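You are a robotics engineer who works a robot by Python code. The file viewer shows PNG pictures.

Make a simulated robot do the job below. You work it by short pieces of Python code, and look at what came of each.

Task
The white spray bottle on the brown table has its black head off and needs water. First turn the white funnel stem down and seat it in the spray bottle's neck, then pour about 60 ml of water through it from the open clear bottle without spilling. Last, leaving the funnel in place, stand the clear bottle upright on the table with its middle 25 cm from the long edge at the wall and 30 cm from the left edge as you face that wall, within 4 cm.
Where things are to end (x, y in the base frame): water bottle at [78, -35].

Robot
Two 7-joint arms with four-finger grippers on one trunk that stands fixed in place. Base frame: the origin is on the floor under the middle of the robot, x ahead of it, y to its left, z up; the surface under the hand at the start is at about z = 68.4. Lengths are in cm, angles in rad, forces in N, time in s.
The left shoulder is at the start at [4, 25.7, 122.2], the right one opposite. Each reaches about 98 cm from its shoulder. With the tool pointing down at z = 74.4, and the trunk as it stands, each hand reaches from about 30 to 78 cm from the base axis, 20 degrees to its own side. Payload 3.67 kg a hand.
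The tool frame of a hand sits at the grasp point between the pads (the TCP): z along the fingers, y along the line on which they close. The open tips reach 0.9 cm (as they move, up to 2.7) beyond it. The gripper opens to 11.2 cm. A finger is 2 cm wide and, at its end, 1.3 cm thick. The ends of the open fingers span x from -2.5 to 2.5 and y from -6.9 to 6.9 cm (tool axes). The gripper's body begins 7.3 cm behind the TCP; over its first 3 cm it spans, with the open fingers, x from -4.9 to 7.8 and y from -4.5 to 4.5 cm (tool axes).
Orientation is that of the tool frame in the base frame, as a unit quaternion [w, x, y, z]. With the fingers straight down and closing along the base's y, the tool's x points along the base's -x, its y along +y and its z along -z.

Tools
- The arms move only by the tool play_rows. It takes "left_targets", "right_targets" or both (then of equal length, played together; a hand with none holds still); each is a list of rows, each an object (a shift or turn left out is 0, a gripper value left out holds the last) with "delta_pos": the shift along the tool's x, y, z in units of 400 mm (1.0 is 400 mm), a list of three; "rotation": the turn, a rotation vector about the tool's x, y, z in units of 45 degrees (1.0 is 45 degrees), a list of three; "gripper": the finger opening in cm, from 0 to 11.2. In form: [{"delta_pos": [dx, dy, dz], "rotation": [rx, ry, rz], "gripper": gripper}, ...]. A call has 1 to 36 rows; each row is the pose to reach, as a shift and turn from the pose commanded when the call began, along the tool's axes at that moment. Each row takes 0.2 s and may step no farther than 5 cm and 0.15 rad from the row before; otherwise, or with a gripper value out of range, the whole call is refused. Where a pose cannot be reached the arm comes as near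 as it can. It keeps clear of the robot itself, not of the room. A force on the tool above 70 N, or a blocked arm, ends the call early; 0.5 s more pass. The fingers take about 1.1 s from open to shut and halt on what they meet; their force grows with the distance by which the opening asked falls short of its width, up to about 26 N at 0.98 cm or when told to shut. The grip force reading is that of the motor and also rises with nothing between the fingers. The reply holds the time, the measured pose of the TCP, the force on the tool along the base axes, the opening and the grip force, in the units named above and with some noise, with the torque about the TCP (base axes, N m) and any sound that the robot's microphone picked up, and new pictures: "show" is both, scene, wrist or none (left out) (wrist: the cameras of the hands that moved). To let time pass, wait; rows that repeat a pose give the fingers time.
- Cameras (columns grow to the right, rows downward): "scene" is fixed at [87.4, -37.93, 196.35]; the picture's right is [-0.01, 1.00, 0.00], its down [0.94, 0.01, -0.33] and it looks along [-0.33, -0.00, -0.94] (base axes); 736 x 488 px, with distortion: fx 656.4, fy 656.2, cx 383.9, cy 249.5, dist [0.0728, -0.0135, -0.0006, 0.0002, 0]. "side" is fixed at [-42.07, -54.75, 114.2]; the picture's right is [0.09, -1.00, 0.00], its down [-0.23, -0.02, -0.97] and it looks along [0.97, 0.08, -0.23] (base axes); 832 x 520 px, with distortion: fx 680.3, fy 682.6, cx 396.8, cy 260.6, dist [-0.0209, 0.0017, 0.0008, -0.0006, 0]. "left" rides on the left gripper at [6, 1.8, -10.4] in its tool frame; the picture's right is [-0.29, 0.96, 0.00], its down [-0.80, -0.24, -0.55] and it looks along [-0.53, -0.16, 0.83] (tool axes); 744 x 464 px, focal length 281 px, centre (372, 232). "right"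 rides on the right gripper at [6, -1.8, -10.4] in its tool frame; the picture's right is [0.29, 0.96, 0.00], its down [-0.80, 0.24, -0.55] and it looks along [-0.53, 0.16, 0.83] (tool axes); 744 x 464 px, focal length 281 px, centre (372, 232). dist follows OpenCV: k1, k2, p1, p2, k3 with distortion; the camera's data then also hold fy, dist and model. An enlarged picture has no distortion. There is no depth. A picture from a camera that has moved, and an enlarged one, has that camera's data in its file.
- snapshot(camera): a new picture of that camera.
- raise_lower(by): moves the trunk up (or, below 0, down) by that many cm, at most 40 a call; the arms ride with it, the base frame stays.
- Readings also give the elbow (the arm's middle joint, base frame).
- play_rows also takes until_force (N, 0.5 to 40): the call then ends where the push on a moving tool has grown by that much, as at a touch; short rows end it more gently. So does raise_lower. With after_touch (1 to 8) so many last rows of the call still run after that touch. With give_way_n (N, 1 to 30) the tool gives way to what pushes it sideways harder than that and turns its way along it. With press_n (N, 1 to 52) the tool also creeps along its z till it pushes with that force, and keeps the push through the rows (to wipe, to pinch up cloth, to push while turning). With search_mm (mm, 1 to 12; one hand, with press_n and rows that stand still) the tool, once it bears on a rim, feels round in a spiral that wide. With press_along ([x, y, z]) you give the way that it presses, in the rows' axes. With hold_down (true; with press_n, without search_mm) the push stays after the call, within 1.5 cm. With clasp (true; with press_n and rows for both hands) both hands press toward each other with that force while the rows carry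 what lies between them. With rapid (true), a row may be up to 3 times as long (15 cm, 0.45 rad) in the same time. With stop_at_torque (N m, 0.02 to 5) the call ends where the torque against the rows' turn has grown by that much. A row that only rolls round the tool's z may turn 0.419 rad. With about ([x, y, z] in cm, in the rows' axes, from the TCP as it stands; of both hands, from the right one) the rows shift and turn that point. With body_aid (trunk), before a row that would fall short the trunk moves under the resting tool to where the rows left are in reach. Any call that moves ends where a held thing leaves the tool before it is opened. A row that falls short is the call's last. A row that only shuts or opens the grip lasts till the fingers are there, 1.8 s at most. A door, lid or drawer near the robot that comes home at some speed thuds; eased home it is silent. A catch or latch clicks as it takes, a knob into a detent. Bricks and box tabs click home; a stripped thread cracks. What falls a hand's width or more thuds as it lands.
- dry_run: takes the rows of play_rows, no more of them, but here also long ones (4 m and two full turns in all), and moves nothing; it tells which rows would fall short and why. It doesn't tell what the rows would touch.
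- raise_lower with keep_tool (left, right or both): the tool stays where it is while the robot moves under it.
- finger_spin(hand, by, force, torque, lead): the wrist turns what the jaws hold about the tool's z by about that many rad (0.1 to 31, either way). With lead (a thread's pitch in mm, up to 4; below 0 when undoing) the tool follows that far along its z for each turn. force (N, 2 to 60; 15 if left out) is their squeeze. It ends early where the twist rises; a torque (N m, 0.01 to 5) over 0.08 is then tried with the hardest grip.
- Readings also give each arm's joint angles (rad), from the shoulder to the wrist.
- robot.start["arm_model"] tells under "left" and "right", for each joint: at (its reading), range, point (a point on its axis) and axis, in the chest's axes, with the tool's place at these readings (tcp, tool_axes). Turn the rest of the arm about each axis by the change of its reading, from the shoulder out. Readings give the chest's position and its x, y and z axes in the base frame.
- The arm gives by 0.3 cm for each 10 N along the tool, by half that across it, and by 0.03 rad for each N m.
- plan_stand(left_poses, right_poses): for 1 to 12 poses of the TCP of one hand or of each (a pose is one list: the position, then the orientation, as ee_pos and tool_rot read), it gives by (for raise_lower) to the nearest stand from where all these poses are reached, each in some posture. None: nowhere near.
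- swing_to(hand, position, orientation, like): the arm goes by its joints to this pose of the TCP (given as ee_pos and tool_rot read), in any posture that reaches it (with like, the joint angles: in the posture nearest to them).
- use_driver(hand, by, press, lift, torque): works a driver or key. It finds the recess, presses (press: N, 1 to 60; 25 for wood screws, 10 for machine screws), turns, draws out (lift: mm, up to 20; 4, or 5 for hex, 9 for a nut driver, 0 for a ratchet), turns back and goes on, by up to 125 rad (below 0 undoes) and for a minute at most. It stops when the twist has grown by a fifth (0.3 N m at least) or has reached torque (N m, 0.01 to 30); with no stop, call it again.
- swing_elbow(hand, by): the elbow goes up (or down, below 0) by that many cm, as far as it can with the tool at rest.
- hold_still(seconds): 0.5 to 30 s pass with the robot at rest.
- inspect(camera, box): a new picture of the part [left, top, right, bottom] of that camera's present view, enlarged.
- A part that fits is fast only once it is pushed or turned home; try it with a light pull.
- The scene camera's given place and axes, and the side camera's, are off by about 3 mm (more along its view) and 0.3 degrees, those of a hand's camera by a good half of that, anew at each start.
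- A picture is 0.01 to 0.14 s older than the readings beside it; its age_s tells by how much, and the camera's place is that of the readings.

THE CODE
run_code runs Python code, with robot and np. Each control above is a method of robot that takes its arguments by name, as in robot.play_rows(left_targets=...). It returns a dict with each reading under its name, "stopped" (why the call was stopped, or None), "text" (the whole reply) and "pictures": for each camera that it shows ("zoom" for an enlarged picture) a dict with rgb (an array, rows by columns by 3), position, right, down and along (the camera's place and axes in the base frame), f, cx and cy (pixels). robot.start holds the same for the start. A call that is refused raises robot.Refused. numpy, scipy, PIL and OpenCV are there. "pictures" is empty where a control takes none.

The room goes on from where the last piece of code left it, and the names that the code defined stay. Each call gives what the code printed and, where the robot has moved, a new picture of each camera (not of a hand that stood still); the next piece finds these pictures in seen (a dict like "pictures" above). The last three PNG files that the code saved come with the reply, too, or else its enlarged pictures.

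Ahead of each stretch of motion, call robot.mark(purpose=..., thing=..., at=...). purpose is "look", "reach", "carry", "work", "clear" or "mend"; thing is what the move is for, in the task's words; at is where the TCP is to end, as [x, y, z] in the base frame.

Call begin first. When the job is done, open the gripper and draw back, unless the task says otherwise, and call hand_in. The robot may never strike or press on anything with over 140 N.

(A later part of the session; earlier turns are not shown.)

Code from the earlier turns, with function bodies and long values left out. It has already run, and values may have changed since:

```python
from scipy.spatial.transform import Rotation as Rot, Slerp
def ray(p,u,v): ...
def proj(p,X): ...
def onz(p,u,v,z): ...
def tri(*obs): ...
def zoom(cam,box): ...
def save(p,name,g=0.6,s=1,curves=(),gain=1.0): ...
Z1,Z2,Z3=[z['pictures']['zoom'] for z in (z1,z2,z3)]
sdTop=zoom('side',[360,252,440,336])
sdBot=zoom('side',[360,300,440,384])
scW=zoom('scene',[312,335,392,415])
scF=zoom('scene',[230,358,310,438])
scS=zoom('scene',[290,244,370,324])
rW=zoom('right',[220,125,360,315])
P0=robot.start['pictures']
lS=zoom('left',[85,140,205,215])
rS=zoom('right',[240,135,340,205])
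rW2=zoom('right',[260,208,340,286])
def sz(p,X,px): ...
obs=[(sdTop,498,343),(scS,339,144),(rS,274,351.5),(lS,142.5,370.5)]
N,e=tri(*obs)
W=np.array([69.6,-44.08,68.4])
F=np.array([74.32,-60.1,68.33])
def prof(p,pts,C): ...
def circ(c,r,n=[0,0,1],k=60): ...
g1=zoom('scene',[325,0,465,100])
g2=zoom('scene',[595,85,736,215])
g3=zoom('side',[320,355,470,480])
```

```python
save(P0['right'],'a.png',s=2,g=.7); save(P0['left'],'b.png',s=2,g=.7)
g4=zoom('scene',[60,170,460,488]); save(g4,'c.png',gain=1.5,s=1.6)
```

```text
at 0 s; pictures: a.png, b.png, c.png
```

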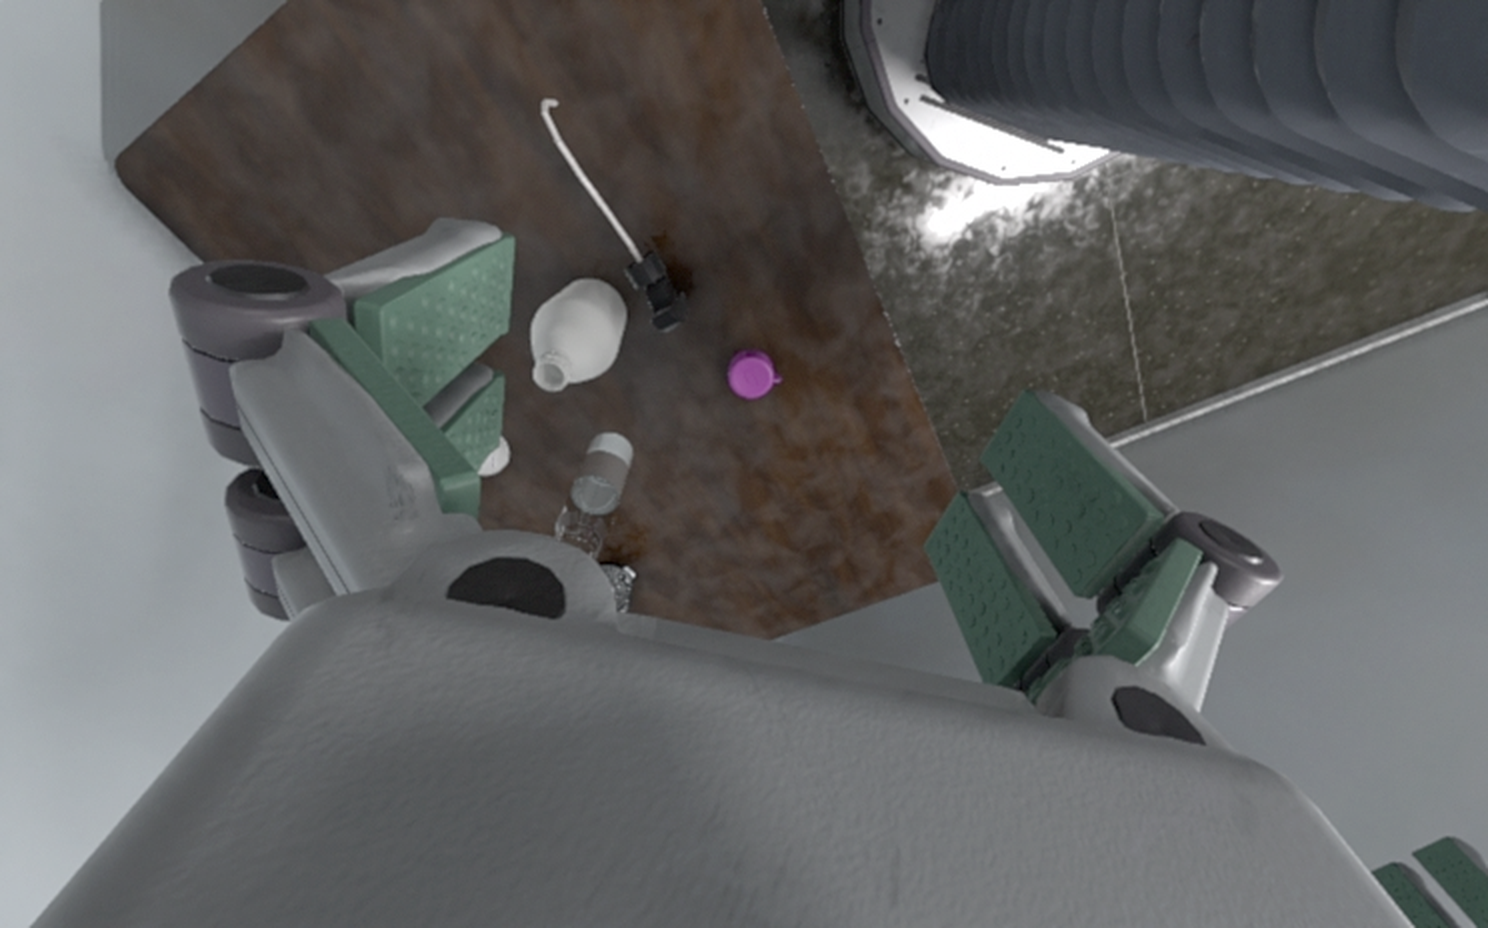

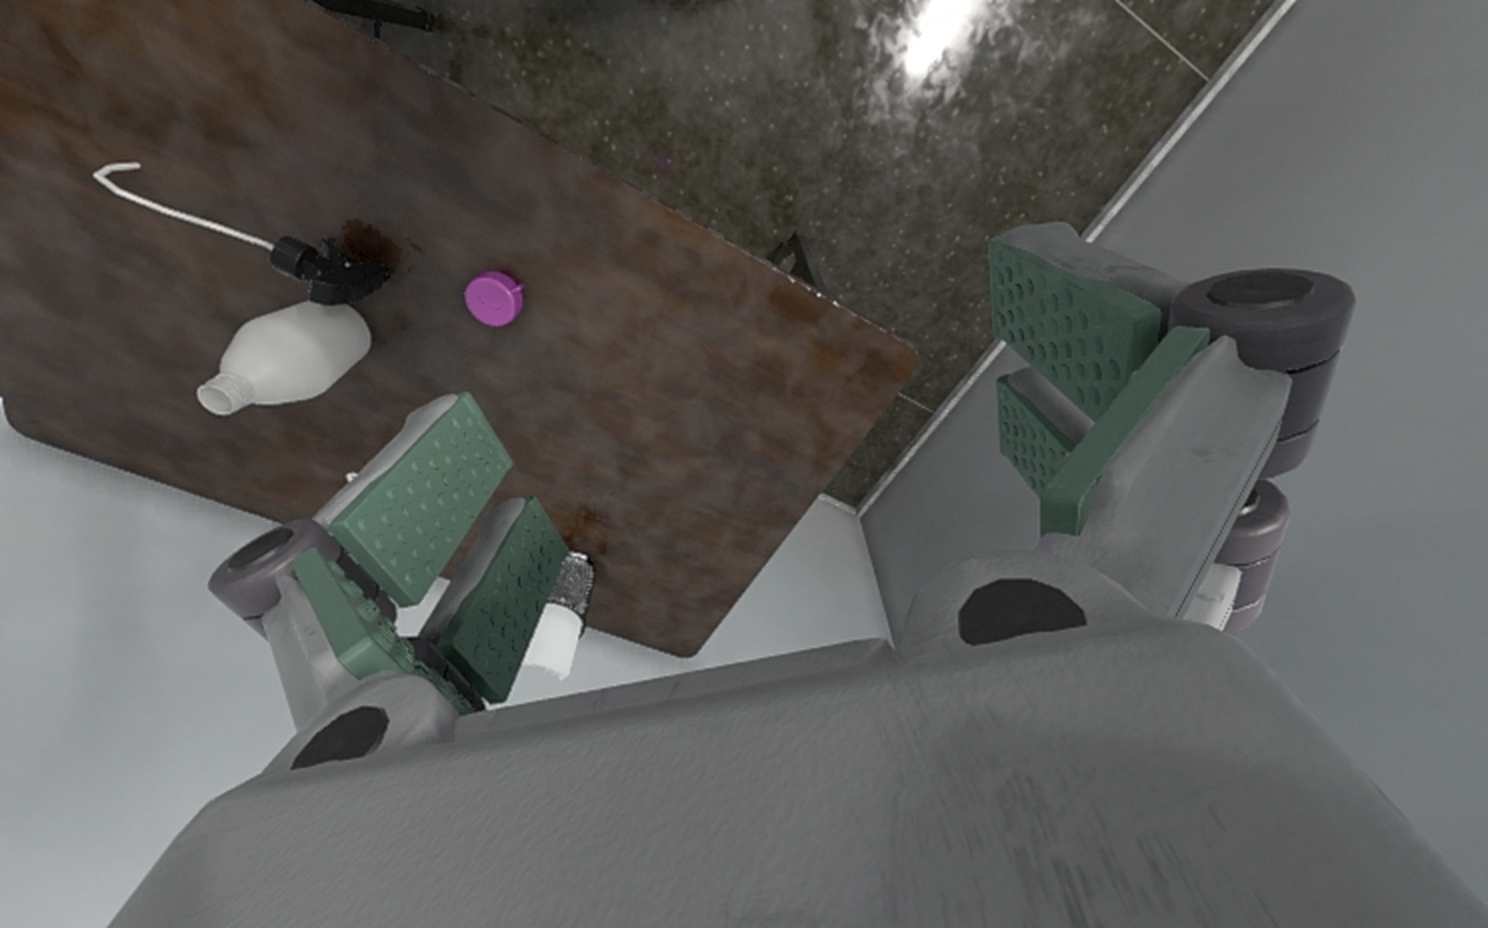

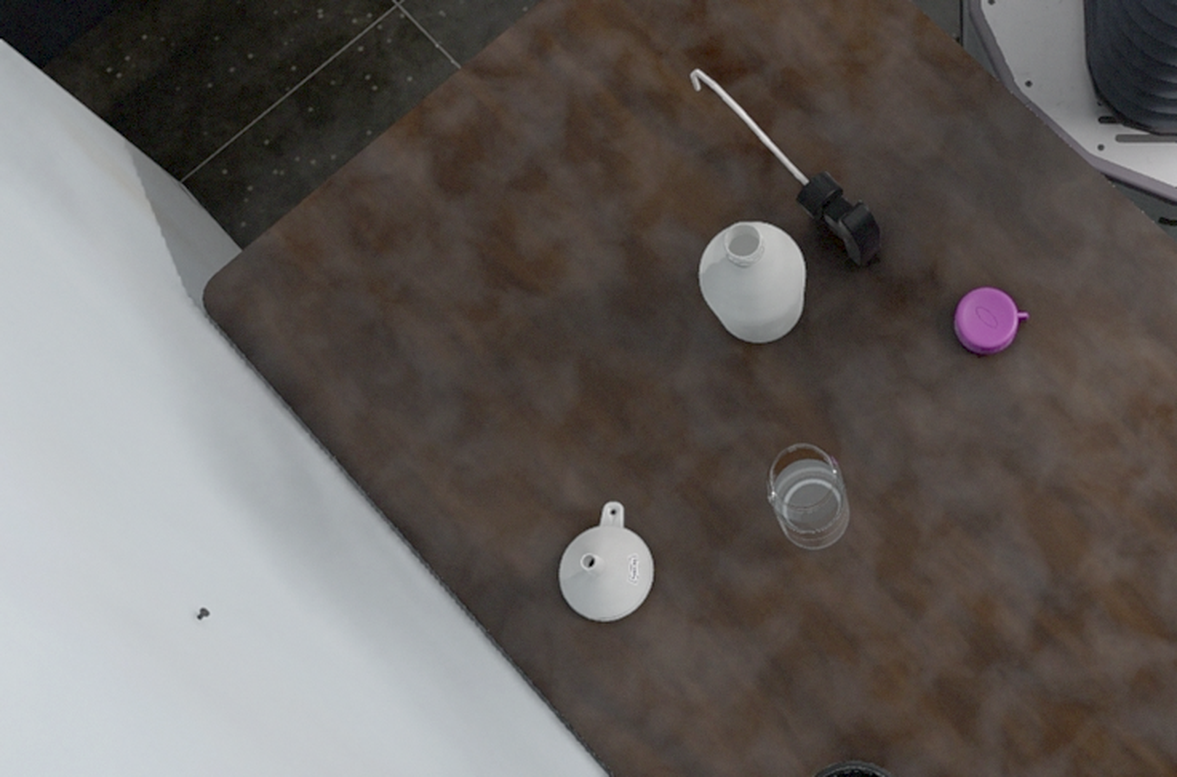

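```python
def q2R(q): return Rot.from_quat([q[1],q[2],q[3],q[0]]).as_matrix()
def R2q(R): x,y,z,w=Rot.from_matrix(R).as_quat(); return [float(w),float(x),float(y),float(z)]
def intool(p,pos,R):
    c=dict(p); c['position']=R.T@(np.array(p['position'])-pos)
    for k in('right','down','along'): c[k]=R.T@np.array(p[k])
    return c
S0=robot.start
pr,Rr=np.array(S0['right_ee_pos']),q2R(S0['right_tool_rot']); pl,Rl=np.array(S0['left_ee_pos']),q2R(S0['left_tool_rot'])
cr,cl=intool(P0['right'],pr,Rr),intool(P0['left'],pl,Rl)
for n,a,b in [('-y top outer',(515,237),(469,394)),('-y top inner',(509,333),(513,465)),('-y low inner',(504,377),(536,497)),('+y top outer',(1026,391),(990,242)),('+y top inner',(981,460),(995,338)),('+y low inner',(958,493),(998,379)),('+y low outer',(924,546),(1001,452)),('knuckle -y',(259,280),(261,548)),('knuckle+y',(1229,542),(1260,287)),('pad base',(382,308),(336,526)),('root',(506,594),(340,740))]:
    print(n,tri((cr,a[0]/2,a[1]/2),(cl,b[0]/2,b[1]/2)))
s1,s2=intool(g1,pr,Rr),intool(g2,pl,Rl)
for n,a,b in [('box front L',(497,526),(668,633)),('box front R',(692,526),(826,633)),('box rear L',(497,385),(738,555)),('box rear R',(698,385),(897,555)),('knuckle',(175,572),(302,622)),('tip',(262,724),(289,703)),('body rear',(333,215),(630,425)),('cable',(598,190),(875,420))]:
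    print(n,tri((s1,a[0]/1.6,a[1]/1.6),(s2,b[0]/1.6,b[1]/1.6)))
tube=[tri((g3,835/1.3,617/1.3),(P0['left'],138/2,166/2),(P0['right'],556/2,103/2)),tri((g3,820/1.3,420/1.3),(P0['left'],96/2,176/2)),tri((g3,420/1.3,255/1.3),(P0['left'],280/2,250/2)),tri((g3,330/1.3,68/1.3),(P0['left'],325/2,292/2))]
print(tube)
print('wall nail',tri((g4,203/1.6,613/1.6),(P0['side'],461,129)))
AM=S0['arm_model']
def fk(q,h='right',chest=None,cax=None):
    m=AM[h]; R=np.eye(3); t=np.zeros(3); pts=[];ax=[]
    for i in range(7):
        p=np.array(m['point'][i]);a=np.array(m['axis'][i]);a=a/np.linalg.norm(a)
        pts.append(R@p+t);ax.append(R@a)
        Ri=Rot.from_rotvec(a*(q[i]-m['at'][i])).as_matrix()
        t=R@(p-Ri@p)+t;R=R@Ri
    tcp=R@np.array(m['tcp'])+t; Rt=R@np.array(m['tool_axes']).T
    c=np.array(S0['chest position'] if chest is None else chest); A=np.array(S0['chest axes'] if cax is None else cax).T
    return A@tcp+c,A@Rt,np.array(pts)@A.T+c,np.array(ax)@A.T
print(fk(S0['right_joint angles'])[:3]); print(fk(S0['left_joint angles'],'left')[0])
```

```text
-y top outer (array([ 2.784, -5.165, -0.001]), [0.0, 0.0])
-y top inner (array([ 1.006, -5.114, -0.115]), [0.0, 0.0])
-y low inner (array([-0.099, -5.228,  0.14 ]), [0.01, 0.01])
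+y top outer (array([2.552, 5.518, 0.621]), [0.0, 0.0])
+y top inner (array([0.648, 5.49 , 0.586]), [0.04, 0.04])
+y low inner (array([-0.471,  5.583,  0.806]), [0.02, 0.02])
+y low outer (array([-2.236,  5.482,  0.624]), [0.07, 0.07])
knuckle -y (array([ 2.986, -6.254, -4.552]), [0.0, 0.0])
knuckle+y (array([ 2.545,  7.063, -3.776]), [0.0, 0.0])
pad base (array([ 2.964, -5.118, -4.422]), [0.01, 0.01])
root (array([ 2.936, -2.59 , -7.906]), [0.03, 0.03])
box front L (array([-4.338, -1.687, -8.572]), [0.17, 0.17])
box front R (array([-4.323,  1.377, -8.614]), [0.17, 0.17])
box rear L (array([ -4.17 ,  -1.699, -11.889]), [0.12, 0.12])
box rear R (array([ -4.082,   1.338, -11.803]), [0.11, 0.11])
knuckle (array([-2.1  , -7.106, -3.928]), [0.2, 0.2])
tip (array([-1.95 , -5.852,  0.816]), [0.25, 0.25])
body rear (array([ -2.344,  -4.164, -13.52 ]), [0.16, 0.16])
cable (array([ -2.773,  -0.224, -14.688]), [0.13, 0.13])
[(array([ 34.348, -54.576,  69.882]), [0.2, 0.09, 0.13]), (array([ 34.757, -54.237,  74.573]), [0.14, 0.14]), (array([ 44.017, -44.052,  74.068]), [0.01, 0.01]), (array([ 48.298, -40.86 ,  77.032]), [0.38, 0.38])]
wall nail (array([ 81.248, -63.358, 112.712]), [8.37, 8.37])
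(array([ 34.456, -36.719, 118.338]), array([[-1.   , -0.001,  0.004],
       [-0.001,  1.   , -0.001],
       [-0.004, -0.001, -1.   ]]), array([[  4.064, -18.02 , 122.184],
       [  4.066, -25.57 , 122.18 ],
       [  4.139, -36.109, 122.1  ],
       [  7.09 , -60.711, 123.575],
       [ 17.064, -54.67 , 129.73 ],
       [ 34.357, -36.685, 140.488],
       [ 34.385, -36.699, 134.988]]))
[ 50.321  -2.168 116.853]
at 0 s; pictures: none, as the robot has not moved
```

```python
D=np.radians
def Rtool(head,down,camup):
    h,d=D(head),D(down); z=np.array([np.cos(h)*np.cos(d),np.sin(h)*np.cos(d),-np.sin(d)])
    x=np.array([np.cos(h)*np.sin(d),np.sin(h)*np.sin(d),np.cos(d)])*(1 if camup else -1)
    return np.c_[x,np.cross(z,x),z]
def Rhdr(head,down,roll): return Rtool(head,down,False)@Rot.from_rotvec([0,0,D(roll)]).as_matrix()
lim=np.array(AM['right']['range'])
def jac(q,ch):
    p,R,pts,ax=fk(q,chest=ch); J=np.zeros((6,7))
    for i in range(7): J[:3,i]=np.cross(ax[i],p-pts[i])/30; J[3:,i]=ax[i]
    return p,R,pts,J
def ikstep(q,P,Rt,ch,it=30):
    q=np.array(q,float)
    for k in range(it):
        p,R,pts,J=jac(q,ch); e=np.r_[(P-p)/30,Rot.from_matrix(Rt@R.T).as_rotvec()]
        if np.linalg.norm(e)<1e-4: break
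        dq=J.T@np.linalg.solve(J@J.T+1e-4*np.eye(6),e); dq*=min(1,.3/np.abs(dq).max())
        q=np.clip(q+dq,lim[:,0],lim[:,1])
    return q,np.linalg.norm(e),pts
def allik(P,Rt,ch,n=60,seed=0):
    rg=np.random.default_rng(seed);out=[]
    for k in range(n):
        q0=rg.uniform(lim[:,0],lim[:,1]); q0[:4]=np.array([1,1,0,1.2])+rg.normal(0,.7,4)
        q,e,pts=ikstep(np.clip(q0,lim[:,0],lim[:,1]),P,Rt,ch,60)
        if e<1e-3: out.append((q,pts[3]))
    return out
ch=np.array(S0['chest position'])+[0,0,-13]
Pg=np.array([73.65,-60.2,71.6])
for nm,P,Rt in [('pick',Pg,Rtool(15,17,True)),('place',np.array([52.1,-49.3,86]),Rtool(55,-17,False))]:
    print(nm)
    for q,el in sorted(allik(P,Rt,ch,40),key=lambda a:(a[0][5]>0,a[1][2])): print(q,el)
```

```text
pick
[ 0.435  0.578  0.216  0.888  1.633 -0.784  1.763] [ 19.183 -45.339  84.147]
[ 0.427  0.615  0.146  0.888  1.713 -0.75   1.758] [ 18.748 -46.238  84.619]
[ 0.421  0.658  0.066  0.888  1.807 -0.713  1.747] [ 18.33  -47.222  85.228]
[ 0.421  0.663  0.056  0.888  1.819 -0.709  1.746] [ 18.285 -47.339  85.307]
[ 0.421  0.665  0.051  0.888  1.824 -0.707  1.745] [ 18.263 -47.395  85.346]
[ 0.42   0.699 -0.014  0.888  1.902 -0.678  1.731] [ 17.997 -48.148  85.896]
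[ 0.42   0.708 -0.032  0.888  1.924 -0.67   1.727] [ 17.932 -48.352  86.057]
[ 0.425  0.757 -0.131  0.888  2.045 -0.631  1.698] [ 17.65  -49.397  86.96 ]
[ 0.897  0.142  1.372  0.888  0.453 -1.252  1.447] [ 31.304 -33.667  88.236]
[ 0.456  0.847 -0.333  0.888  2.298 -0.564  1.617] [ 17.413 -51.19   88.896]
[ 0.508  0.919 -0.529  0.888  2.546 -0.517  1.514] [ 17.515 -52.512  90.761]
[ 0.577  0.975 -0.72   0.888  2.783 -0.489  1.402] [ 17.833 -53.455  92.481]
[ 0.604  0.991 -0.786  0.888  2.862 -0.483  1.362] [ 17.98  -53.714  93.046]
[ 0.604  0.991 -0.786  0.888  2.862 -0.483  1.362] [ 17.98  -53.714  93.046]
[ 1.332  0.233  2.186  0.888 -0.343 -1.274  1.043] [ 36.259 -36.272  99.42 ]
[ 1.179  1.064 -1.886  0.888 -2.341 -0.554  0.837] [ 21.932 -54.81  100.702]
[ 1.489  0.934 -2.566  0.888 -1.792 -0.719  0.687] [ 26.091 -52.783 104.654]
[ 0.46   0.506  0.351  0.888 -1.659  0.85  -1.379] [ 20.194 -43.558  83.444]
[ 0.667  0.244  0.925  0.888 -2.255  1.116 -1.509] [ 26.306 -36.555  84.065]
[ 0.427  0.615  0.147  0.888 -1.43   0.751 -1.383] [ 18.756 -46.227  84.614]
[ 0.422  0.654  0.074  0.888 -1.344  0.717 -1.393] [ 18.369 -47.13   85.168]
[ 0.42   0.71  -0.035  0.888 -1.214  0.669 -1.415] [ 17.923 -48.39   86.088]
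[ 0.468  0.867 -0.384  0.888 -0.779  0.55  -1.55 ] [ 17.414 -51.574  89.392]
[ 0.478  0.883 -0.426  0.887 -0.726  0.54  -1.571] [ 17.429 -51.867  89.793]
[ 0.49   0.898 -0.468  0.887 -0.673  0.53  -1.593] [ 17.457 -52.144  90.194]
[ 0.996  0.131  1.551  0.888 -2.862  1.284 -1.779] [ 32.994 -33.365  90.51 ]
[ 0.545  0.951 -0.635  0.887 -0.464  0.5   -1.689] [ 17.673 -53.073  91.733]
[ 0.765  1.05  -1.125  0.887  0.102  0.475 -1.976] [ 18.934 -54.612  95.709]
[ 0.985  1.077 -1.531  0.887  0.497  0.504 -2.173] [ 20.388 -54.984  98.485]
[ 1.301  0.214  2.122  0.888  2.862  1.284 -2.066] [ 36.162 -35.716  98.545]
[ 1.072  1.075 -1.69   0.887  0.636  0.524 -2.236] [ 21.045 -54.962  99.494]
[ 1.489  0.934 -2.566  0.887  1.35   0.719 -2.454] [ 26.093 -52.78  104.65 ]
place
[ 0.229  0.244  0.831  1.381  1.897 -1.762 -1.358] [ 13.79  -36.382  77.015]
[ 0.183  0.287  0.776  1.381  1.967 -1.711 -1.377] [ 12.354 -37.679  77.076]
[ 0.12   0.352  0.699  1.381  2.068 -1.641 -1.411] [ 10.406 -39.639  77.433]
[ 0.075  0.405  0.641  1.381  2.147 -1.59  -1.442] [  9.03  -41.191  77.918]
[ 0.462  0.084  1.102  1.381  1.575 -2.007 -1.315] [ 20.878 -31.404  78.694]
[ 0.462  0.084  1.102  1.381  1.575 -2.007 -1.315] [ 20.878 -31.404  78.694]
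[-0.031  0.553  0.497  1.381  2.361 -1.468 -1.541] [  5.996 -45.35   80.008]
[-0.043  0.572  0.48   1.381  2.388 -1.455 -1.554] [  5.689 -45.858  80.34 ]
[-0.045  0.575  0.478  1.381  2.392 -1.453 -1.556] [  5.65  -45.923  80.384]
[-0.082  0.638  0.422  1.381  2.482 -1.413 -1.604] [  4.76  -47.562  81.578]
[-0.178  1.286 -0.251  1.381 -2.862 -1.301 -2.181] [  5.268 -59.077  98.145]
[ 0.644  1.46  -1.308  1.381 -2.553 -1.385 -2.366] [  8.941 -60.157 104.084]
[ 0.905  1.463 -1.598  1.381 -2.515 -1.399 -2.387] [  9.507 -60.169 104.785]
[ 1.735  1.393 -2.566  1.381 -2.346 -1.476 -2.476] [ 12.356 -59.854 107.796]
[ 0.265  0.213  0.874  1.381 -1.298  1.803  1.797] [ 14.936 -35.427  77.076]
[ 0.143  0.328  0.727  1.381 -1.111  1.667  1.744] [ 11.105 -38.912  77.267]
[ 0.462  0.085  1.102  1.381 -1.566  2.007  1.827] [ 20.873 -31.409  78.693]
[-0.015  0.529  0.52   1.381 -0.816  1.487  1.619] [  6.426 -44.68   79.596]
[-0.17   0.822  0.267  1.381 -0.397  1.326  1.385] [  3.197 -51.885  85.67 ]
[-0.184  1.279 -0.237  1.381  0.268  1.3    0.967] [  5.177 -59.011  97.937]
[-0.067  1.36  -0.444  1.381  0.391  1.325  0.892] [  6.394 -59.653 100.299]
[ 0.312  1.44  -0.929  1.381  0.529  1.364  0.81 ] [  8.103 -60.081 102.96 ]
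[ 0.626  1.459 -1.288  1.381  0.586  1.384  0.777] [  8.902 -60.154 104.029]
[ 0.785  1.463 -1.464  1.381  0.609  1.393  0.764] [  9.25  -60.166 104.468]
[ 1.735  1.393 -2.566  1.381  0.795  1.476  0.665] [ 12.363 -59.852 107.797]
at 0 s; pictures: none, as the robot has not moved
```

```python
TZ=68.4
N=np.array([52.46,-48.72,85.15]); W=np.array([69.62,-43.95,TZ]); F=np.array([74.32,-59.97,TZ])
def boxpts(x,y,z,st=1.0):
    g=[np.linspace(a,b,max(2,int(abs(b-a)/st)+1)) for a,b in (x,y,z)]
    return np.stack(np.meshgrid(*g),-1).reshape(-1,3)
def tipz(w): return 0.9+np.sqrt(5.72**2-(w/2+1.4-2.8)**2)-np.sqrt(5.72**2-4.2**2)
def handpts(w):
    t=tipz(w);L=[boxpts((-3,3),(-4.5,4.5),(-14,-7.3)),boxpts((-4.9,-3),(-2,2),(-14,-8)),boxpts((3,8.3),(-4,.4),(-13,-8.8)),boxpts((-4,4),(-4.5,4.5),(-26,-14))]
    for s in(1,-1):
        L+= [boxpts((-2.5,2.5),(s*w/2,s*(w/2+1.3)),(t-4,t),.5),boxpts((-2.6,2.6),(s*w/2,s*(w/2+2.2)),(t-5.8,t-4),.5)]
    return np.vstack(L)
def segd(X,a,b):
    a,b=np.array(a,float),np.array(b,float);t=np.clip((X-a)@(b-a)/((b-a)@(b-a)),0,1);return np.linalg.norm(X-a-np.outer(t,b-a),axis=1)
def cyl(X,c,r,z0,z1):
    dr=np.linalg.norm(X[:,:2]-np.array(c)[:2],axis=1)-r;dz=np.maximum(z0-X[:,2],X[:,2]-z1)
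    return np.where((dr>0)&(dz>0),np.hypot(dr,dz),np.maximum(dr,dz))
OB={'table':lambda X:X[:,2]-TZ,'wall':lambda X:(147-(X[:,0]-X[:,1]))/1.414,
 'spray':lambda X:np.minimum.reduce([cyl(X,N,4.1,TZ,78),cyl(X,N,3.6,78,80),cyl(X,N,2.8,80,81.7),cyl(X,N,1.7,81.7,82.7),cyl(X,N,1.4,82.7,85.15)]),
 'water':lambda X:cyl(X,W,2.75,TZ,87.5),'holder':lambda X:cyl(X,[92,-40.5],4.2,TZ,87),
 'head':lambda X:np.minimum.reduce([segd(X,[34.3,-54.6,74.6],[44,-44,74.6])-.6,segd(X,[44,-44,74],[48,-40.8,74])-3.5]),
 'funnel':lambda X:np.minimum.reduce([cyl(X,F,3.6,TZ,TZ+2),cyl(X,F,2.7,TZ,TZ+3.3),cyl(X,F,1.7,TZ,TZ+4.6),cyl(X,F,.8,TZ,TZ+7.8)])}
ST={'q':np.array(S0['right_joint angles']),'ch':np.array(S0['chest position']),'P':pr.copy(),'R':q2R([0,0,1,0]),'w':11.2,'r':S0}
def simulate(path,q=None,ch=None,extra=None,verbose=False):
    q=ST['q'] if q is None else q; ch=ST['ch'] if ch is None else ch; mins={k:(99,0) for k in OB}
    for i,(P,R,w) in enumerate(path):
        q,e,pts=ikstep(q,P,R,ch); H=handpts(w)
        if extra is not None: H=np.vstack([H,extra])
        X=H@R.T+P; A=np.linspace(pts[3],pts[5],30)
        for k,f in OB.items():
            d=min(f(X).min(),f(A).min()-5.2)
            if d<mins[k][0]: mins[k]=(round(float(d),2),i)
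        if verbose or e>1e-3: print(i,P,q,round(e,4),pts[3])
    print(mins,'q',q,'elbow',pts[3]); return q
def ease(n,a=0.3):
    t=np.linspace(0,1,2001);v=np.where(t<a,.5-.5*np.cos(np.pi*t/a),np.where(t>1-a,.5-.5*np.cos(np.pi*(1-t)/a),1))+.08
    s=np.cumsum(v);s=(s-s[0])/(s[-1]-s[0]);return np.interp(np.arange(1,n+1)/n,t,s)
def bez(C,s):
    C=[np.array(c,float) for c in C]
    while len(C)>1: C=[(1-s)*a+s*b for a,b in zip(C[:-1],C[1:])]
    return C[0]
def slerp(R0,R1,s): return Rot.from_rotvec(s*Rot.from_matrix(R1@R0.T).as_rotvec()).as_matrix()@R0
def sm(s,a=0,b=1): x=np.clip((s-a)/(b-a),0,1); return x*x*(3-2*x)
def rows(path):
    P0_,R0=ST['P'],ST['R'];out=[];pp,Rp=P0_,R0;mx=[0,0]
    for P,R,w in path:
        mx=[max(mx[0],np.linalg.norm(P-pp)),max(mx[1],Rot.from_matrix(Rp.T@R).magnitude())];pp,Rp=P,R
        out.append({'delta_pos':[float(v) for v in R0.T@(P-P0_)/40],'rotation':[float(v) for v in Rot.from_matrix(R0.T@R).as_rotvec()/(np.pi/4)],'gripper':float(w)})
    if mx[0]>4.5 or mx[1]>.135: print('max step',mx)
    return out
LOG=[]
def upd(r,quiet=False):
    ST['r']=r;LOG.append({k:v for k,v in r.items() if k!='pictures'})
    ST['q']=np.array(r['right_joint angles']); ST['ch']=np.array(r['chest position']); ST['Pm']=np.array(r['right_ee_pos']); ST['Rm']=q2R(r['right_tool_rot'])
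    if not quiet:
        print({k:v for k,v in r.items() if not k.startswith('left') and k not in('text','pictures','chest axes')})
        print('meas-cmd',ST['Pm']-ST['P'],Rot.from_matrix(ST['Rm']@ST['R'].T).as_rotvec())
def play(path,quiet=False,**kw):
    r=robot.play_rows(right_targets=rows(path),**kw)
    if r['stopped']: ST['P'],ST['R']=np.array(r['right_ee_pos']),q2R(r['right_tool_rot']); print('STOP',r['stopped'])
    else: ST['P'],ST['R']=path[-1][0].copy(),path[-1][1].copy()
    ST['w']=path[-1][2]; upd(r,quiet); return r
Rg=Rtool(15,18,True); hd=np.array([np.cos(D(15)),np.sin(D(15)),0])
Ppre=F-6.5*hd+[0,0,7.5]; Pup=Ppre+[0,0,13]
print(Rot.from_matrix(Rg@ST['R'].T).as_rotvec())
path=[(bez([ST['P'],[48,-56,112],Pup],s),slerp(ST['R'],Rg,s),11.2-1.7*sm(s,.4,1)) for s in ease(27,.2)]
q1=simulate(path,verbose=True)
print(robot.dry_run(right_targets=rows(path))['text'])
```

```text
[ 1.717  0.226 -2.363]
0 [ 34.95  -37.123 117.915] [ 0.716  1.579 -0.194  2.277 -1.202  1.951 -2.354] 0.0 [  6.681 -60.724 124.014]
1 [ 35.245 -37.545 117.778] [ 0.705  1.629 -0.208  2.262 -1.18   1.901 -2.367] 0.0 [  5.584 -60.699 125.284]
2 [ 35.835 -38.37  117.494] [ 0.704  1.703 -0.252  2.232 -1.142  1.823 -2.383] 0.0 [  3.986 -60.521 127.12 ]
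3 [ 36.75  -39.608 117.028] [ 0.719  1.765 -0.324  2.186 -1.101  1.745 -2.39 ] 0.0 [  2.586 -60.261 128.531]
4 [ 37.922 -41.119 116.386] [ 0.733  1.807 -0.4    2.127 -1.057  1.674 -2.385] 0.0 [  1.606 -60.042 129.368]
5 [ 39.202 -42.682 115.632] [ 0.74   1.832 -0.469  2.063 -1.013  1.61  -2.371] 0.0 [  1.047 -59.91  129.773]
6 [ 40.514 -44.192 114.806] [ 0.74   1.843 -0.529  2.001 -0.968  1.552 -2.352] 0.0 [  0.808 -59.863 129.886]
7 [ 41.853 -45.647 113.909] [ 0.738  1.846 -0.582  1.939 -0.922  1.497 -2.329] 0.0 [  0.787 -59.88  129.8  ]
8 [ 43.221 -47.046 112.941] [ 0.734  1.843 -0.632  1.879 -0.874  1.443 -2.304] 0.0 [  0.924 -59.945 129.564]
9 [ 44.617 -48.39  111.902] [ 0.728  1.834 -0.678  1.821 -0.823  1.389 -2.277] 0.0 [  1.179 -60.042 129.205]
10 [ 46.042 -49.678 110.793] [ 0.721  1.82  -0.722  1.766 -0.77   1.334 -2.248] 0.0 [  1.527 -60.16  128.742]
11 [ 47.495 -50.912 109.612] [ 0.714  1.804 -0.764  1.713 -0.714  1.277 -2.219] 0.0 [  1.95  -60.289 128.188]
12 [ 48.976 -52.089 108.361] [ 0.706  1.784 -0.803  1.664 -0.656  1.218 -2.19 ] 0.0 [  2.435 -60.42  127.549]
13 [ 50.486 -53.212 107.039] [ 0.698  1.761 -0.841  1.617 -0.596  1.156 -2.161] 0.0 [  2.977 -60.544 126.831]
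14 [ 52.024 -54.279 105.647] [ 0.69   1.735 -0.876  1.574 -0.532  1.092 -2.132] 0.0 [  3.572 -60.654 126.031]
15 [ 53.591 -55.291 104.184] [ 0.68   1.706 -0.909  1.534 -0.467  1.025 -2.104] 0.0 [  4.22  -60.743 125.147]
16 [ 55.185 -56.247 102.649] [ 0.67   1.674 -0.938  1.496 -0.399  0.956 -2.077] 0.0 [  4.924 -60.802 124.173]
17 [ 56.809 -57.148 101.044] [ 0.66   1.639 -0.964  1.46  -0.329  0.885 -2.052] 0.0 [  5.685 -60.819 123.098]
18 [ 58.461 -57.994  99.369] [ 0.649  1.6   -0.985  1.425 -0.257  0.812 -2.029] 0.0 [  6.51  -60.783 121.912]
19 [ 60.141 -58.784  97.622] [ 0.637  1.556 -1.001  1.391 -0.184  0.738 -2.008] 0.0 [  7.402 -60.675 120.602]
20 [ 61.849 -59.519  95.805] [ 0.625  1.507 -1.011  1.355 -0.11   0.662 -1.99 ] 0.0 [  8.369 -60.474 119.151]
21 [ 63.583 -60.198  93.92 ] [ 0.613  1.453 -1.014  1.316 -0.037  0.587 -1.975] 0.0 [  9.413 -60.152 117.549]
22 [ 65.227 -60.781  92.098] [ 0.602  1.396 -1.009  1.276  0.028  0.516 -1.962] 0.0 [ 10.466 -59.711 115.903]
23 [ 66.55  -61.21   90.606] [ 0.594  1.347 -0.999  1.24   0.077  0.461 -1.954] 0.0 [ 11.364 -59.238 114.487]
24 [ 67.421 -61.474  89.613] [ 0.589  1.312 -0.991  1.214  0.107  0.425 -1.948] 0.0 [ 11.982 -58.859 113.512]
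25 [ 67.861 -61.601  89.108] [ 0.587  1.294 -0.985  1.201  0.121  0.407 -1.946] 0.0 [ 12.304 -58.645 113.008]
26 [ 68.041 -61.652  88.9  ] [ 0.586  1.287 -0.983  1.195  0.127  0.4   -1.945] 0.0 [ 12.438 -58.553 112.799]
{'table': (17.61, 26), 'wall': (5.83, 26), 'spray': (9.59, 21), 'water': (8.86, 26), 'holder': (23.62, 26), 'head': (21.11, 23), 'funnel': (11.84, 26)} q [ 0.586  1.287 -0.983  1.195  0.127  0.4   -1.945] elbow [ 12.438 -58.553 112.799]
every row is in reach
at 0 s; pictures: scene, side
```

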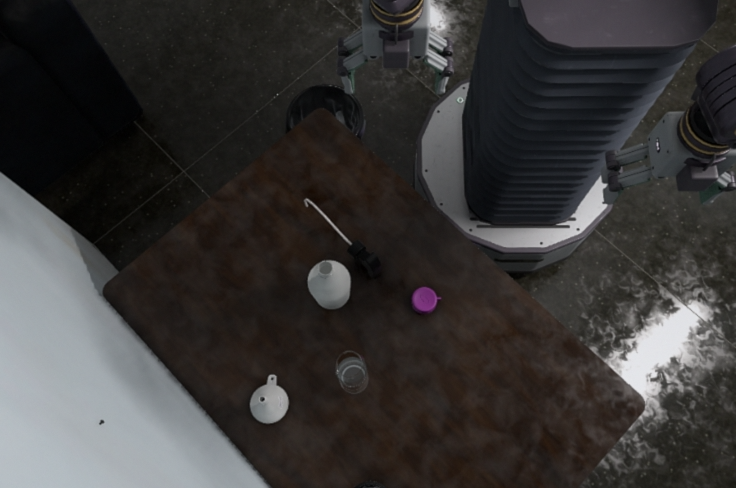

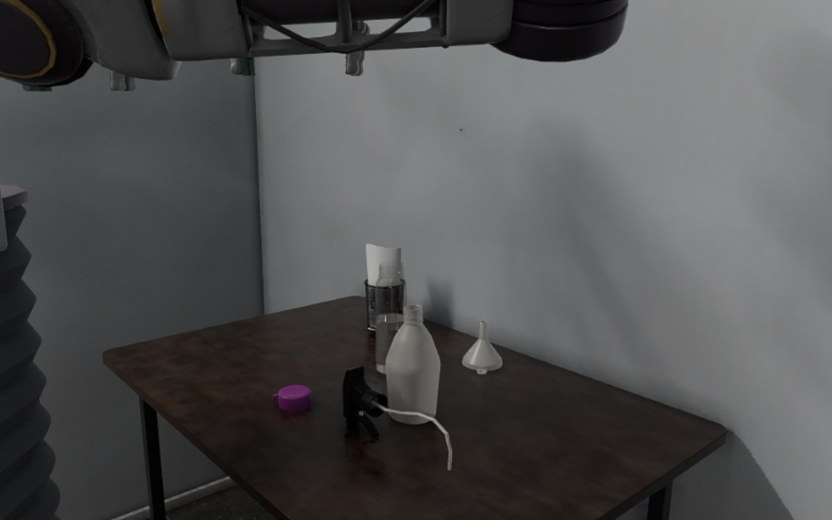

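```python
chL=ST['ch']+[0,0,-13]
tz=tipz(7.0); corner=Rg@np.array([-2.5,0,tz]); print('tip',tz,corner,'box',Rg@[-4.9,0,-8])
Pg=F+0.8*hd-corner+[0,0,.12]; print(Pg)
p2=[(bez([Ppre,Pg-1*hd+[0,0,1.5],Pg],s),Rg,9.5-1.3*s) for s in ease(8)]
q2=simulate(p2,q1,chL)
FPROF=[(0,3.6),(.15,3.58),(.8,3.5),(2,2.7),(3.2,1.8),(4.4,.9),(4.8,.73),(6.3,.66),(7.8,.58)]
def funpts(c,a): return np.vstack([circ(c+h*np.array(a),r,a,24) for h,r in FPROF])
fc,fa=Rg.T@(F-Pg),Rg.T@[0,0,1]; print(fc,fa)
Rp=Rtool(55,-18,False); Pabove=N+[0,0,1.5]-Rp@(fc+7.8*fa); print(Pabove)
def flipR(s,h0=15,h1=55,d0=18,d1=-18):
    return Rtool(h0+(h1-h0)*sm(s,.15,.95),d0+(d1-d0)*sm(s,.2,.9),True)@Rot.from_rotvec([0,0,np.pi*sm(s,.1,.95)]).as_matrix()
p3=[(bez([Pg,Pg+[-1,0,14],[62,-57,97],Pabove+[0,0,4],Pabove],s),flipR(s),7) for s in np.linspace(0,1,41)[1:]]
q3=simulate(p3,q2,chL,extra=funpts(fc,fa),verbose=True)
p4=[(Pabove-[0,0,5.2*s],Rp,7) for s in ease(8)]
q4=simulate(p4,q3,chL)
print(robot.plan_stand(right_poses=[list(map(float,Pg))+R2q(Rg),list(map(float,p4[-1][0]))+R2q(Rp)])['text'])
```

```text
tip 2.337472328047217 [ 1.401  0.375 -3.1  ] box [-8.812 -2.361 -2.188]
[ 73.692 -60.138  71.62 ]
{'table': (0.21, 7), 'wall': (3.27, 7), 'spray': (6.87, 7), 'water': (7.69, 5), 'holder': (17.7, 7), 'head': (7.65, 7), 'funnel': (0.5, 7)} q [ 0.741  1.047 -1.067  0.896 -0.006  0.462 -1.899] elbow [ 18.736 -54.588  95.442]
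[-2.861  0.     1.614] [ 0.951  0.    -0.309]
[ 52.087 -49.253  91.23 ]
0 [ 73.556 -60.127  73.009] [ 0.749  1.082 -1.077  0.947 -0.01   0.441 -1.874] 0.0 [ 18.134 -55.273  96.303]
1 [ 73.351 -60.091  74.376] [ 0.758  1.118 -1.087  0.997 -0.015  0.42  -1.85 ] 0.0 [ 17.509 -55.919  97.173]
2 [ 73.082 -60.03   75.714] [ 0.768  1.153 -1.097  1.046 -0.02   0.401 -1.826] 0.0 [ 16.862 -56.527  98.048]
3 [ 72.752 -59.946  77.023] [ 0.778  1.188 -1.106  1.094 -0.024  0.382 -1.802] 0.0 [ 16.192 -57.094  98.923]
4 [ 72.365 -59.836  78.297] [ 0.789  1.223 -1.117  1.141 -0.028  0.364 -1.772] 0.0 [ 15.505 -57.621  99.808]
5 [ 71.924 -59.702  79.535] [ 0.803  1.258 -1.132  1.188 -0.028  0.347 -1.728] 0.0 [ 14.806 -58.11  100.709]
6 [ 71.434 -59.543  80.733] [ 0.82   1.292 -1.15   1.232 -0.028  0.334 -1.673] 0.0 [ 14.112 -58.552 101.613]
7 [ 70.899 -59.36   81.889] [ 0.843  1.325 -1.172  1.273 -0.028  0.328 -1.604] 0.0 [ 13.433 -58.942 102.503]
8 [ 70.321 -59.154  82.999] [ 0.863  1.357 -1.192  1.309 -0.025  0.328 -1.53 ] 0.0 [ 12.75  -59.278 103.322]
9 [ 69.706 -58.924  84.063] [ 0.877  1.386 -1.204  1.342 -0.01   0.334 -1.46 ] 0.0 [ 12.056 -59.565 104.036]
10 [ 69.057 -58.671  85.078] [ 0.884  1.413 -1.21   1.371  0.017  0.347 -1.393] 0.0 [ 11.361 -59.81  104.666]
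11 [ 68.378 -58.397  86.042] [ 0.885  1.439 -1.212  1.398  0.054  0.365 -1.329] 0.0 [ 10.678 -60.019 105.235]
12 [ 67.672 -58.102  86.953] [ 0.883  1.464 -1.212  1.421  0.101  0.388 -1.267] 0.0 [ 10.019 -60.194 105.757]
13 [ 66.944 -57.787  87.81 ] [ 0.88   1.487 -1.212  1.441  0.152  0.418 -1.202] 0.0 [  9.394 -60.34  106.241]
14 [ 66.196 -57.454  88.612] [ 0.876  1.508 -1.214  1.458  0.206  0.452 -1.132] 0.0 [  8.813 -60.459 106.686]
15 [ 65.434 -57.103  89.358] [ 0.871  1.527 -1.217  1.473  0.258  0.492 -1.057] 0.0 [  8.283 -60.553 107.09 ]
16 [ 64.66  -56.737  90.047] [ 0.867  1.544 -1.222  1.484  0.307  0.536 -0.973] 0.0 [  7.809 -60.627 107.448]
17 [ 63.878 -56.356  90.678] [ 0.862  1.559 -1.228  1.493  0.352  0.584 -0.882] 0.0 [  7.396 -60.682 107.755]
18 [ 63.092 -55.963  91.251] [ 0.857  1.572 -1.233  1.5    0.392  0.635 -0.783] 0.0 [  7.047 -60.723 108.01 ]
19 [ 62.306 -55.56   91.766] [ 0.851  1.582 -1.239  1.504  0.427  0.688 -0.678] 0.0 [  6.762 -60.752 108.211]
20 [ 61.523 -55.148  92.222] [ 0.845  1.59  -1.245  1.507  0.458  0.743 -0.568] 0.0 [  6.542 -60.772 108.359]
21 [ 60.747 -54.729  92.62 ] [ 0.838  1.595 -1.251  1.508  0.485  0.798 -0.454] 0.0 [  6.383 -60.785 108.456]
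22 [ 59.982 -54.306  92.96 ] [ 0.831  1.599 -1.257  1.507  0.508  0.853 -0.337] 0.0 [  6.282 -60.792 108.503]
23 [ 59.231 -53.881  93.243] [ 0.823  1.6   -1.263  1.506  0.528  0.908 -0.22 ] 0.0 [  6.231 -60.795 108.505]
24 [ 58.498 -53.457  93.469] [ 0.816  1.6   -1.268  1.504  0.546  0.961 -0.102] 0.0 [  6.226 -60.795 108.467]
25 [ 57.786 -53.035  93.64 ] [ 0.809  1.598 -1.274  1.501  0.56   1.012  0.014] 0.0 [  6.258 -60.791 108.392]
26 [ 57.1   -52.62   93.757] [ 0.802  1.595 -1.279  1.498  0.573  1.061  0.127] 0.0 [  6.32  -60.785 108.288]
27 [ 56.443 -52.214  93.82 ] [ 0.795  1.591 -1.284  1.495  0.584  1.107  0.236] 0.0 [  6.404 -60.776 108.162]
28 [ 55.817 -51.819  93.832] [ 0.789  1.587 -1.29   1.492  0.592  1.149  0.34 ] 0.0 [  6.502 -60.765 108.019]
29 [ 55.228 -51.44   93.795] [ 0.783  1.582 -1.295  1.49   0.599  1.188  0.437] 0.0 [  6.609 -60.752 107.867]
30 [ 54.678 -51.079  93.71 ] [ 0.777  1.577 -1.3    1.488  0.605  1.223  0.526] 0.0 [  6.716 -60.738 107.714]
31 [ 54.172 -50.739  93.58 ] [ 0.772  1.572 -1.305  1.486  0.609  1.254  0.606] 0.0 [  6.818 -60.724 107.564]
32 [ 53.711 -50.425  93.406] [ 0.767  1.568 -1.31   1.485  0.611  1.28   0.676] 0.0 [  6.909 -60.71  107.426]
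33 [ 53.301 -50.139  93.192] [ 0.762  1.564 -1.315  1.485  0.612  1.301  0.735] 0.0 [  6.983 -60.698 107.307]
34 [ 52.945 -49.886  92.941] [ 0.758  1.561 -1.319  1.485  0.611  1.317  0.782] 0.0 [  7.035 -60.688 107.212]
35 [ 52.645 -49.67   92.655] [ 0.754  1.56  -1.323  1.486  0.609  1.328  0.815] 0.0 [  7.058 -60.683 107.149]
36 [ 52.406 -49.494  92.337] [ 0.751  1.559 -1.327  1.488  0.608  1.334  0.834] 0.0001 [  7.071 -60.679 107.098]
37 [ 52.231 -49.363  91.991] [ 0.747  1.557 -1.331  1.489  0.608  1.338  0.834] 0.0001 [  7.096 -60.672 107.031]
38 [ 52.123 -49.281  91.621] [ 0.743  1.554 -1.335  1.487  0.61   1.341  0.826] 0.0 [  7.154 -60.661 106.928]
39 [ 52.087 -49.253  91.23 ] [ 0.739  1.548 -1.338  1.482  0.611  1.345  0.821] 0.0001 [  7.271 -60.639 106.765]
{'table': (1.39, 0), 'wall': (3.76, 0), 'spray': (1.5, 39), 'water': (5.58, 13), 'holder': (17.8, 0), 'head': (8.69, 0), 'funnel': (-0.24, 1)} q [ 0.739  1.548 -1.338  1.482  0.611  1.345  0.821] elbow [  7.271 -60.639 106.765]
{'table': (5.59, 7), 'wall': (23.35, 0), 'spray': (1.66, 7), 'water': (10.39, 7), 'holder': (31.24, 7), 'head': (6.1, 7), 'funnel': (19.64, 7)} q [ 0.699  1.454 -1.373  1.376  0.61   1.401  0.764] elbow [  9.213 -60.11  104.037]
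by: -30.0
at 0 s; pictures: scene, side
```

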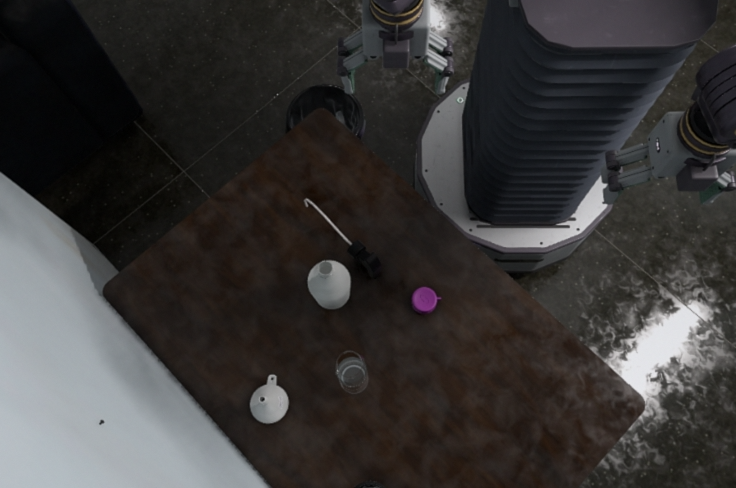

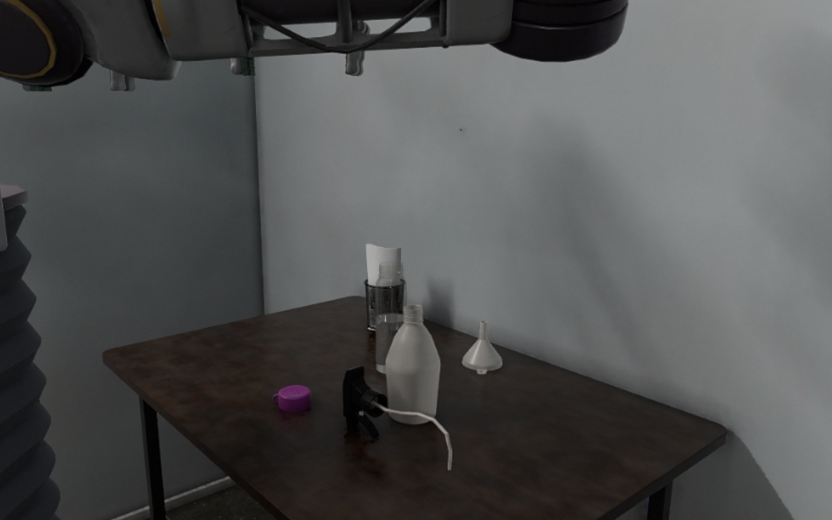

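```python
for nm,P,R in [('pick',Pg,Rg),('place',p4[-1][0],Rp)]:
    print(nm,robot.plan_stand(right_poses=[list(map(float,P))+R2q(R)])['text'])
for dz in (13,16,20):
    up=np.array([0,0,dz])
    test=[(P+(up-[0,0,13])*i/26,R,w) for i,(P,R,w) in enumerate(path)][2::4]+[(P+up,R,w) for P,R,w in p2[3::4]+p3[3::4]+p4[3::4]]
    print(dz,robot.dry_run(right_targets=rows(test))['text'])
```

```text
pick by: -30.0
place by: -20.0
max step [np.float64(10.315475611329449), 0.5799534696672154]
13 right hand would fall short: row 12, 13, 14, 15, 16, 17, 18, 19, 20, 21 (row 12: the arm is stretched; short by 3.5 cm and 4.433 rad; another posture of the arm reaches the last pose; with body_aid the robot looks for a place from which the rows are in reach)
max step [np.float64(9.99552928855), 0.5799534696672154]
16 right hand would fall short: row 12 (row 12: the arm is stretched; short by 3.3 cm and 4.241 rad; another posture of the arm reaches the last pose; with body_aid the robot looks for a place from which the rows are in reach)
max step [np.float64(9.58690526424052), 0.5799534696672154]
20 right hand would fall short: row 12 (row 12: joint 7 at its end (1 is at the shoulder); short by 2.8 cm and 3.508 rad; another posture of the arm reaches the last pose; with body_aid the robot looks for a place from which the rows are in reach)
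at 0 s; pictures: scene, side
```

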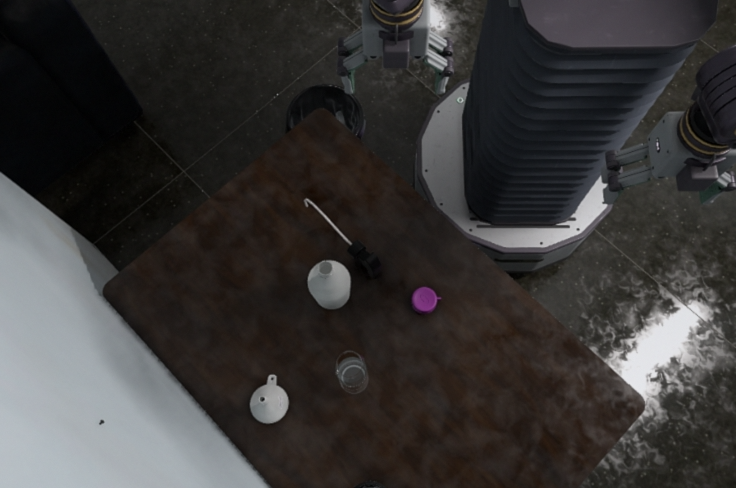

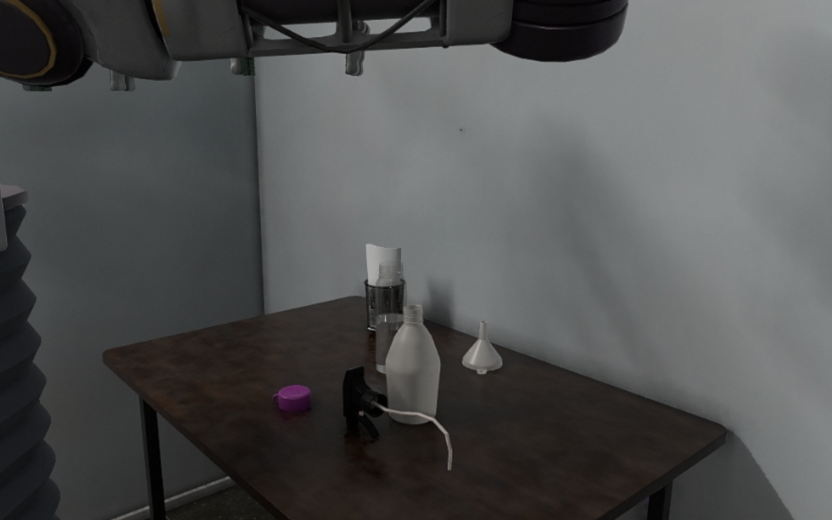

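```python
def rows(path):
    P0_,R0=ST['P'],ST['R'];out=[];pp,Rp_=P0_,R0;mx=[0,0];rv0=np.zeros(3)
    for P,R,w in path:
        mx=[max(mx[0],np.linalg.norm(P-pp)),max(mx[1],Rot.from_matrix(Rp_.T@R).magnitude())];pp,Rp_=P,R
        rv=Rot.from_matrix(R0.T@R).as_rotvec(); a=np.linalg.norm(rv)
        if a>1e-6:
            alt=rv*(1-2*np.pi/a)
            if np.linalg.norm(alt-rv0)<np.linalg.norm(rv-rv0): rv=alt
        rv0=rv
        out.append({'delta_pos':[float(v) for v in R0.T@(P-P0_)/40],'rotation':[float(v) for v in rv/(np.pi/4)],'gripper':float(w)})
    if mx[0]>4.5 or mx[1]>.135: print('max step',mx)
    return out
for dz in (13,15):
    up=np.array([0,0,dz])
    test=[(P+(up-[0,0,13])*i/26,R,w) for i,(P,R,w) in enumerate(path)][2::4]+[(P+up,R,w) for P,R,w in p2[3::4]+p3[3::4]+p4[3::4]]
    print(dz,robot.dry_run(right_targets=rows(test))['text'])
```

```text
max step [np.float64(10.315475611329449), 0.5799534696672154]
13 every row is in reach
max step [np.float64(10.100960957092724), 0.5799534696672154]
15 every row is in reach
at 0 s; pictures: scene, side
```

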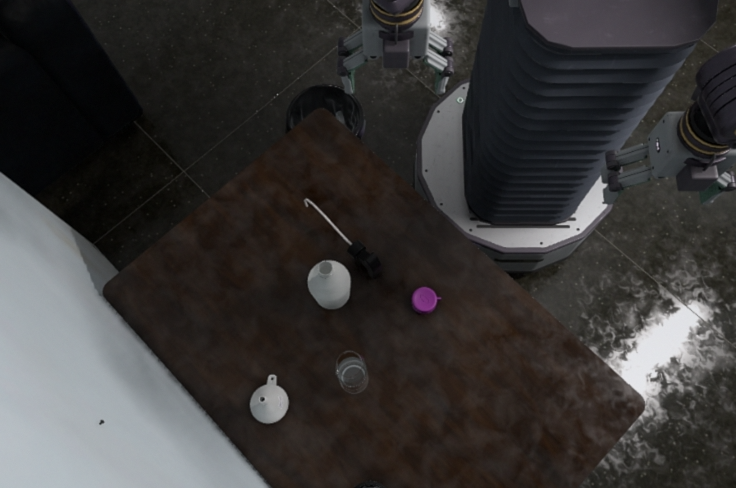

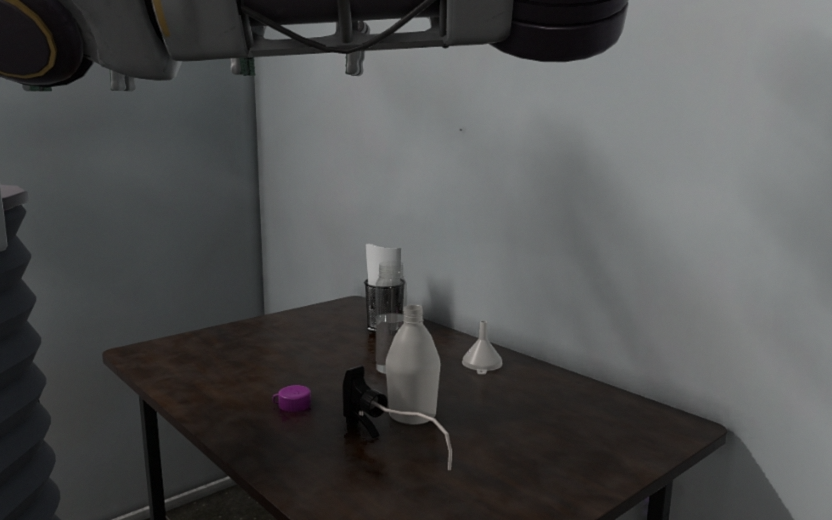

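```python
def mark(p,t,at): robot.mark(purpose=p,thing=t,at=[round(float(v),1) for v in at])
Pup=Ppre+[0,0,14]
path=[(bez([ST['P'],[48,-56,112],Pup],s),slerp(ST['R'],Rg,s),11.2-2.4*sm(s,.4,1)) for s in ease(27,.2)]
mark('reach','white funnel',Pg)
r=play(path)
```

```text
{'stopped': None, 't': 6.6, 'right_ee_pos': [67.98, -61.61, 90.05], 'right_tool_rot': [-0.076, 0.802, 0.107, 0.582], 'right_wrist_force': [-0.6, 0.6, -0.7], 'right_torque': [0.0, 0.01, -0.02], 'right_gripper_width': 8.75, 'right_gripper_force': 0.0, 'right_joint angles': [0.553, 1.326, -0.942, 1.255, 0.112, 0.379, -1.922], 'right_elbow': [11.35, -59.05, 113.73], "right joints allow a turn about the tool's z of": [5.236, -1.745], 'trunk travel left (down, up)': [-34.3, 17.1], 'chest position': [0.6, -0.26, 121.92]}
meas-cmd [-0.061  0.042  0.15 ] [-0.003  0.001  0.002]
at 7 s; pictures: scene, right, side
```

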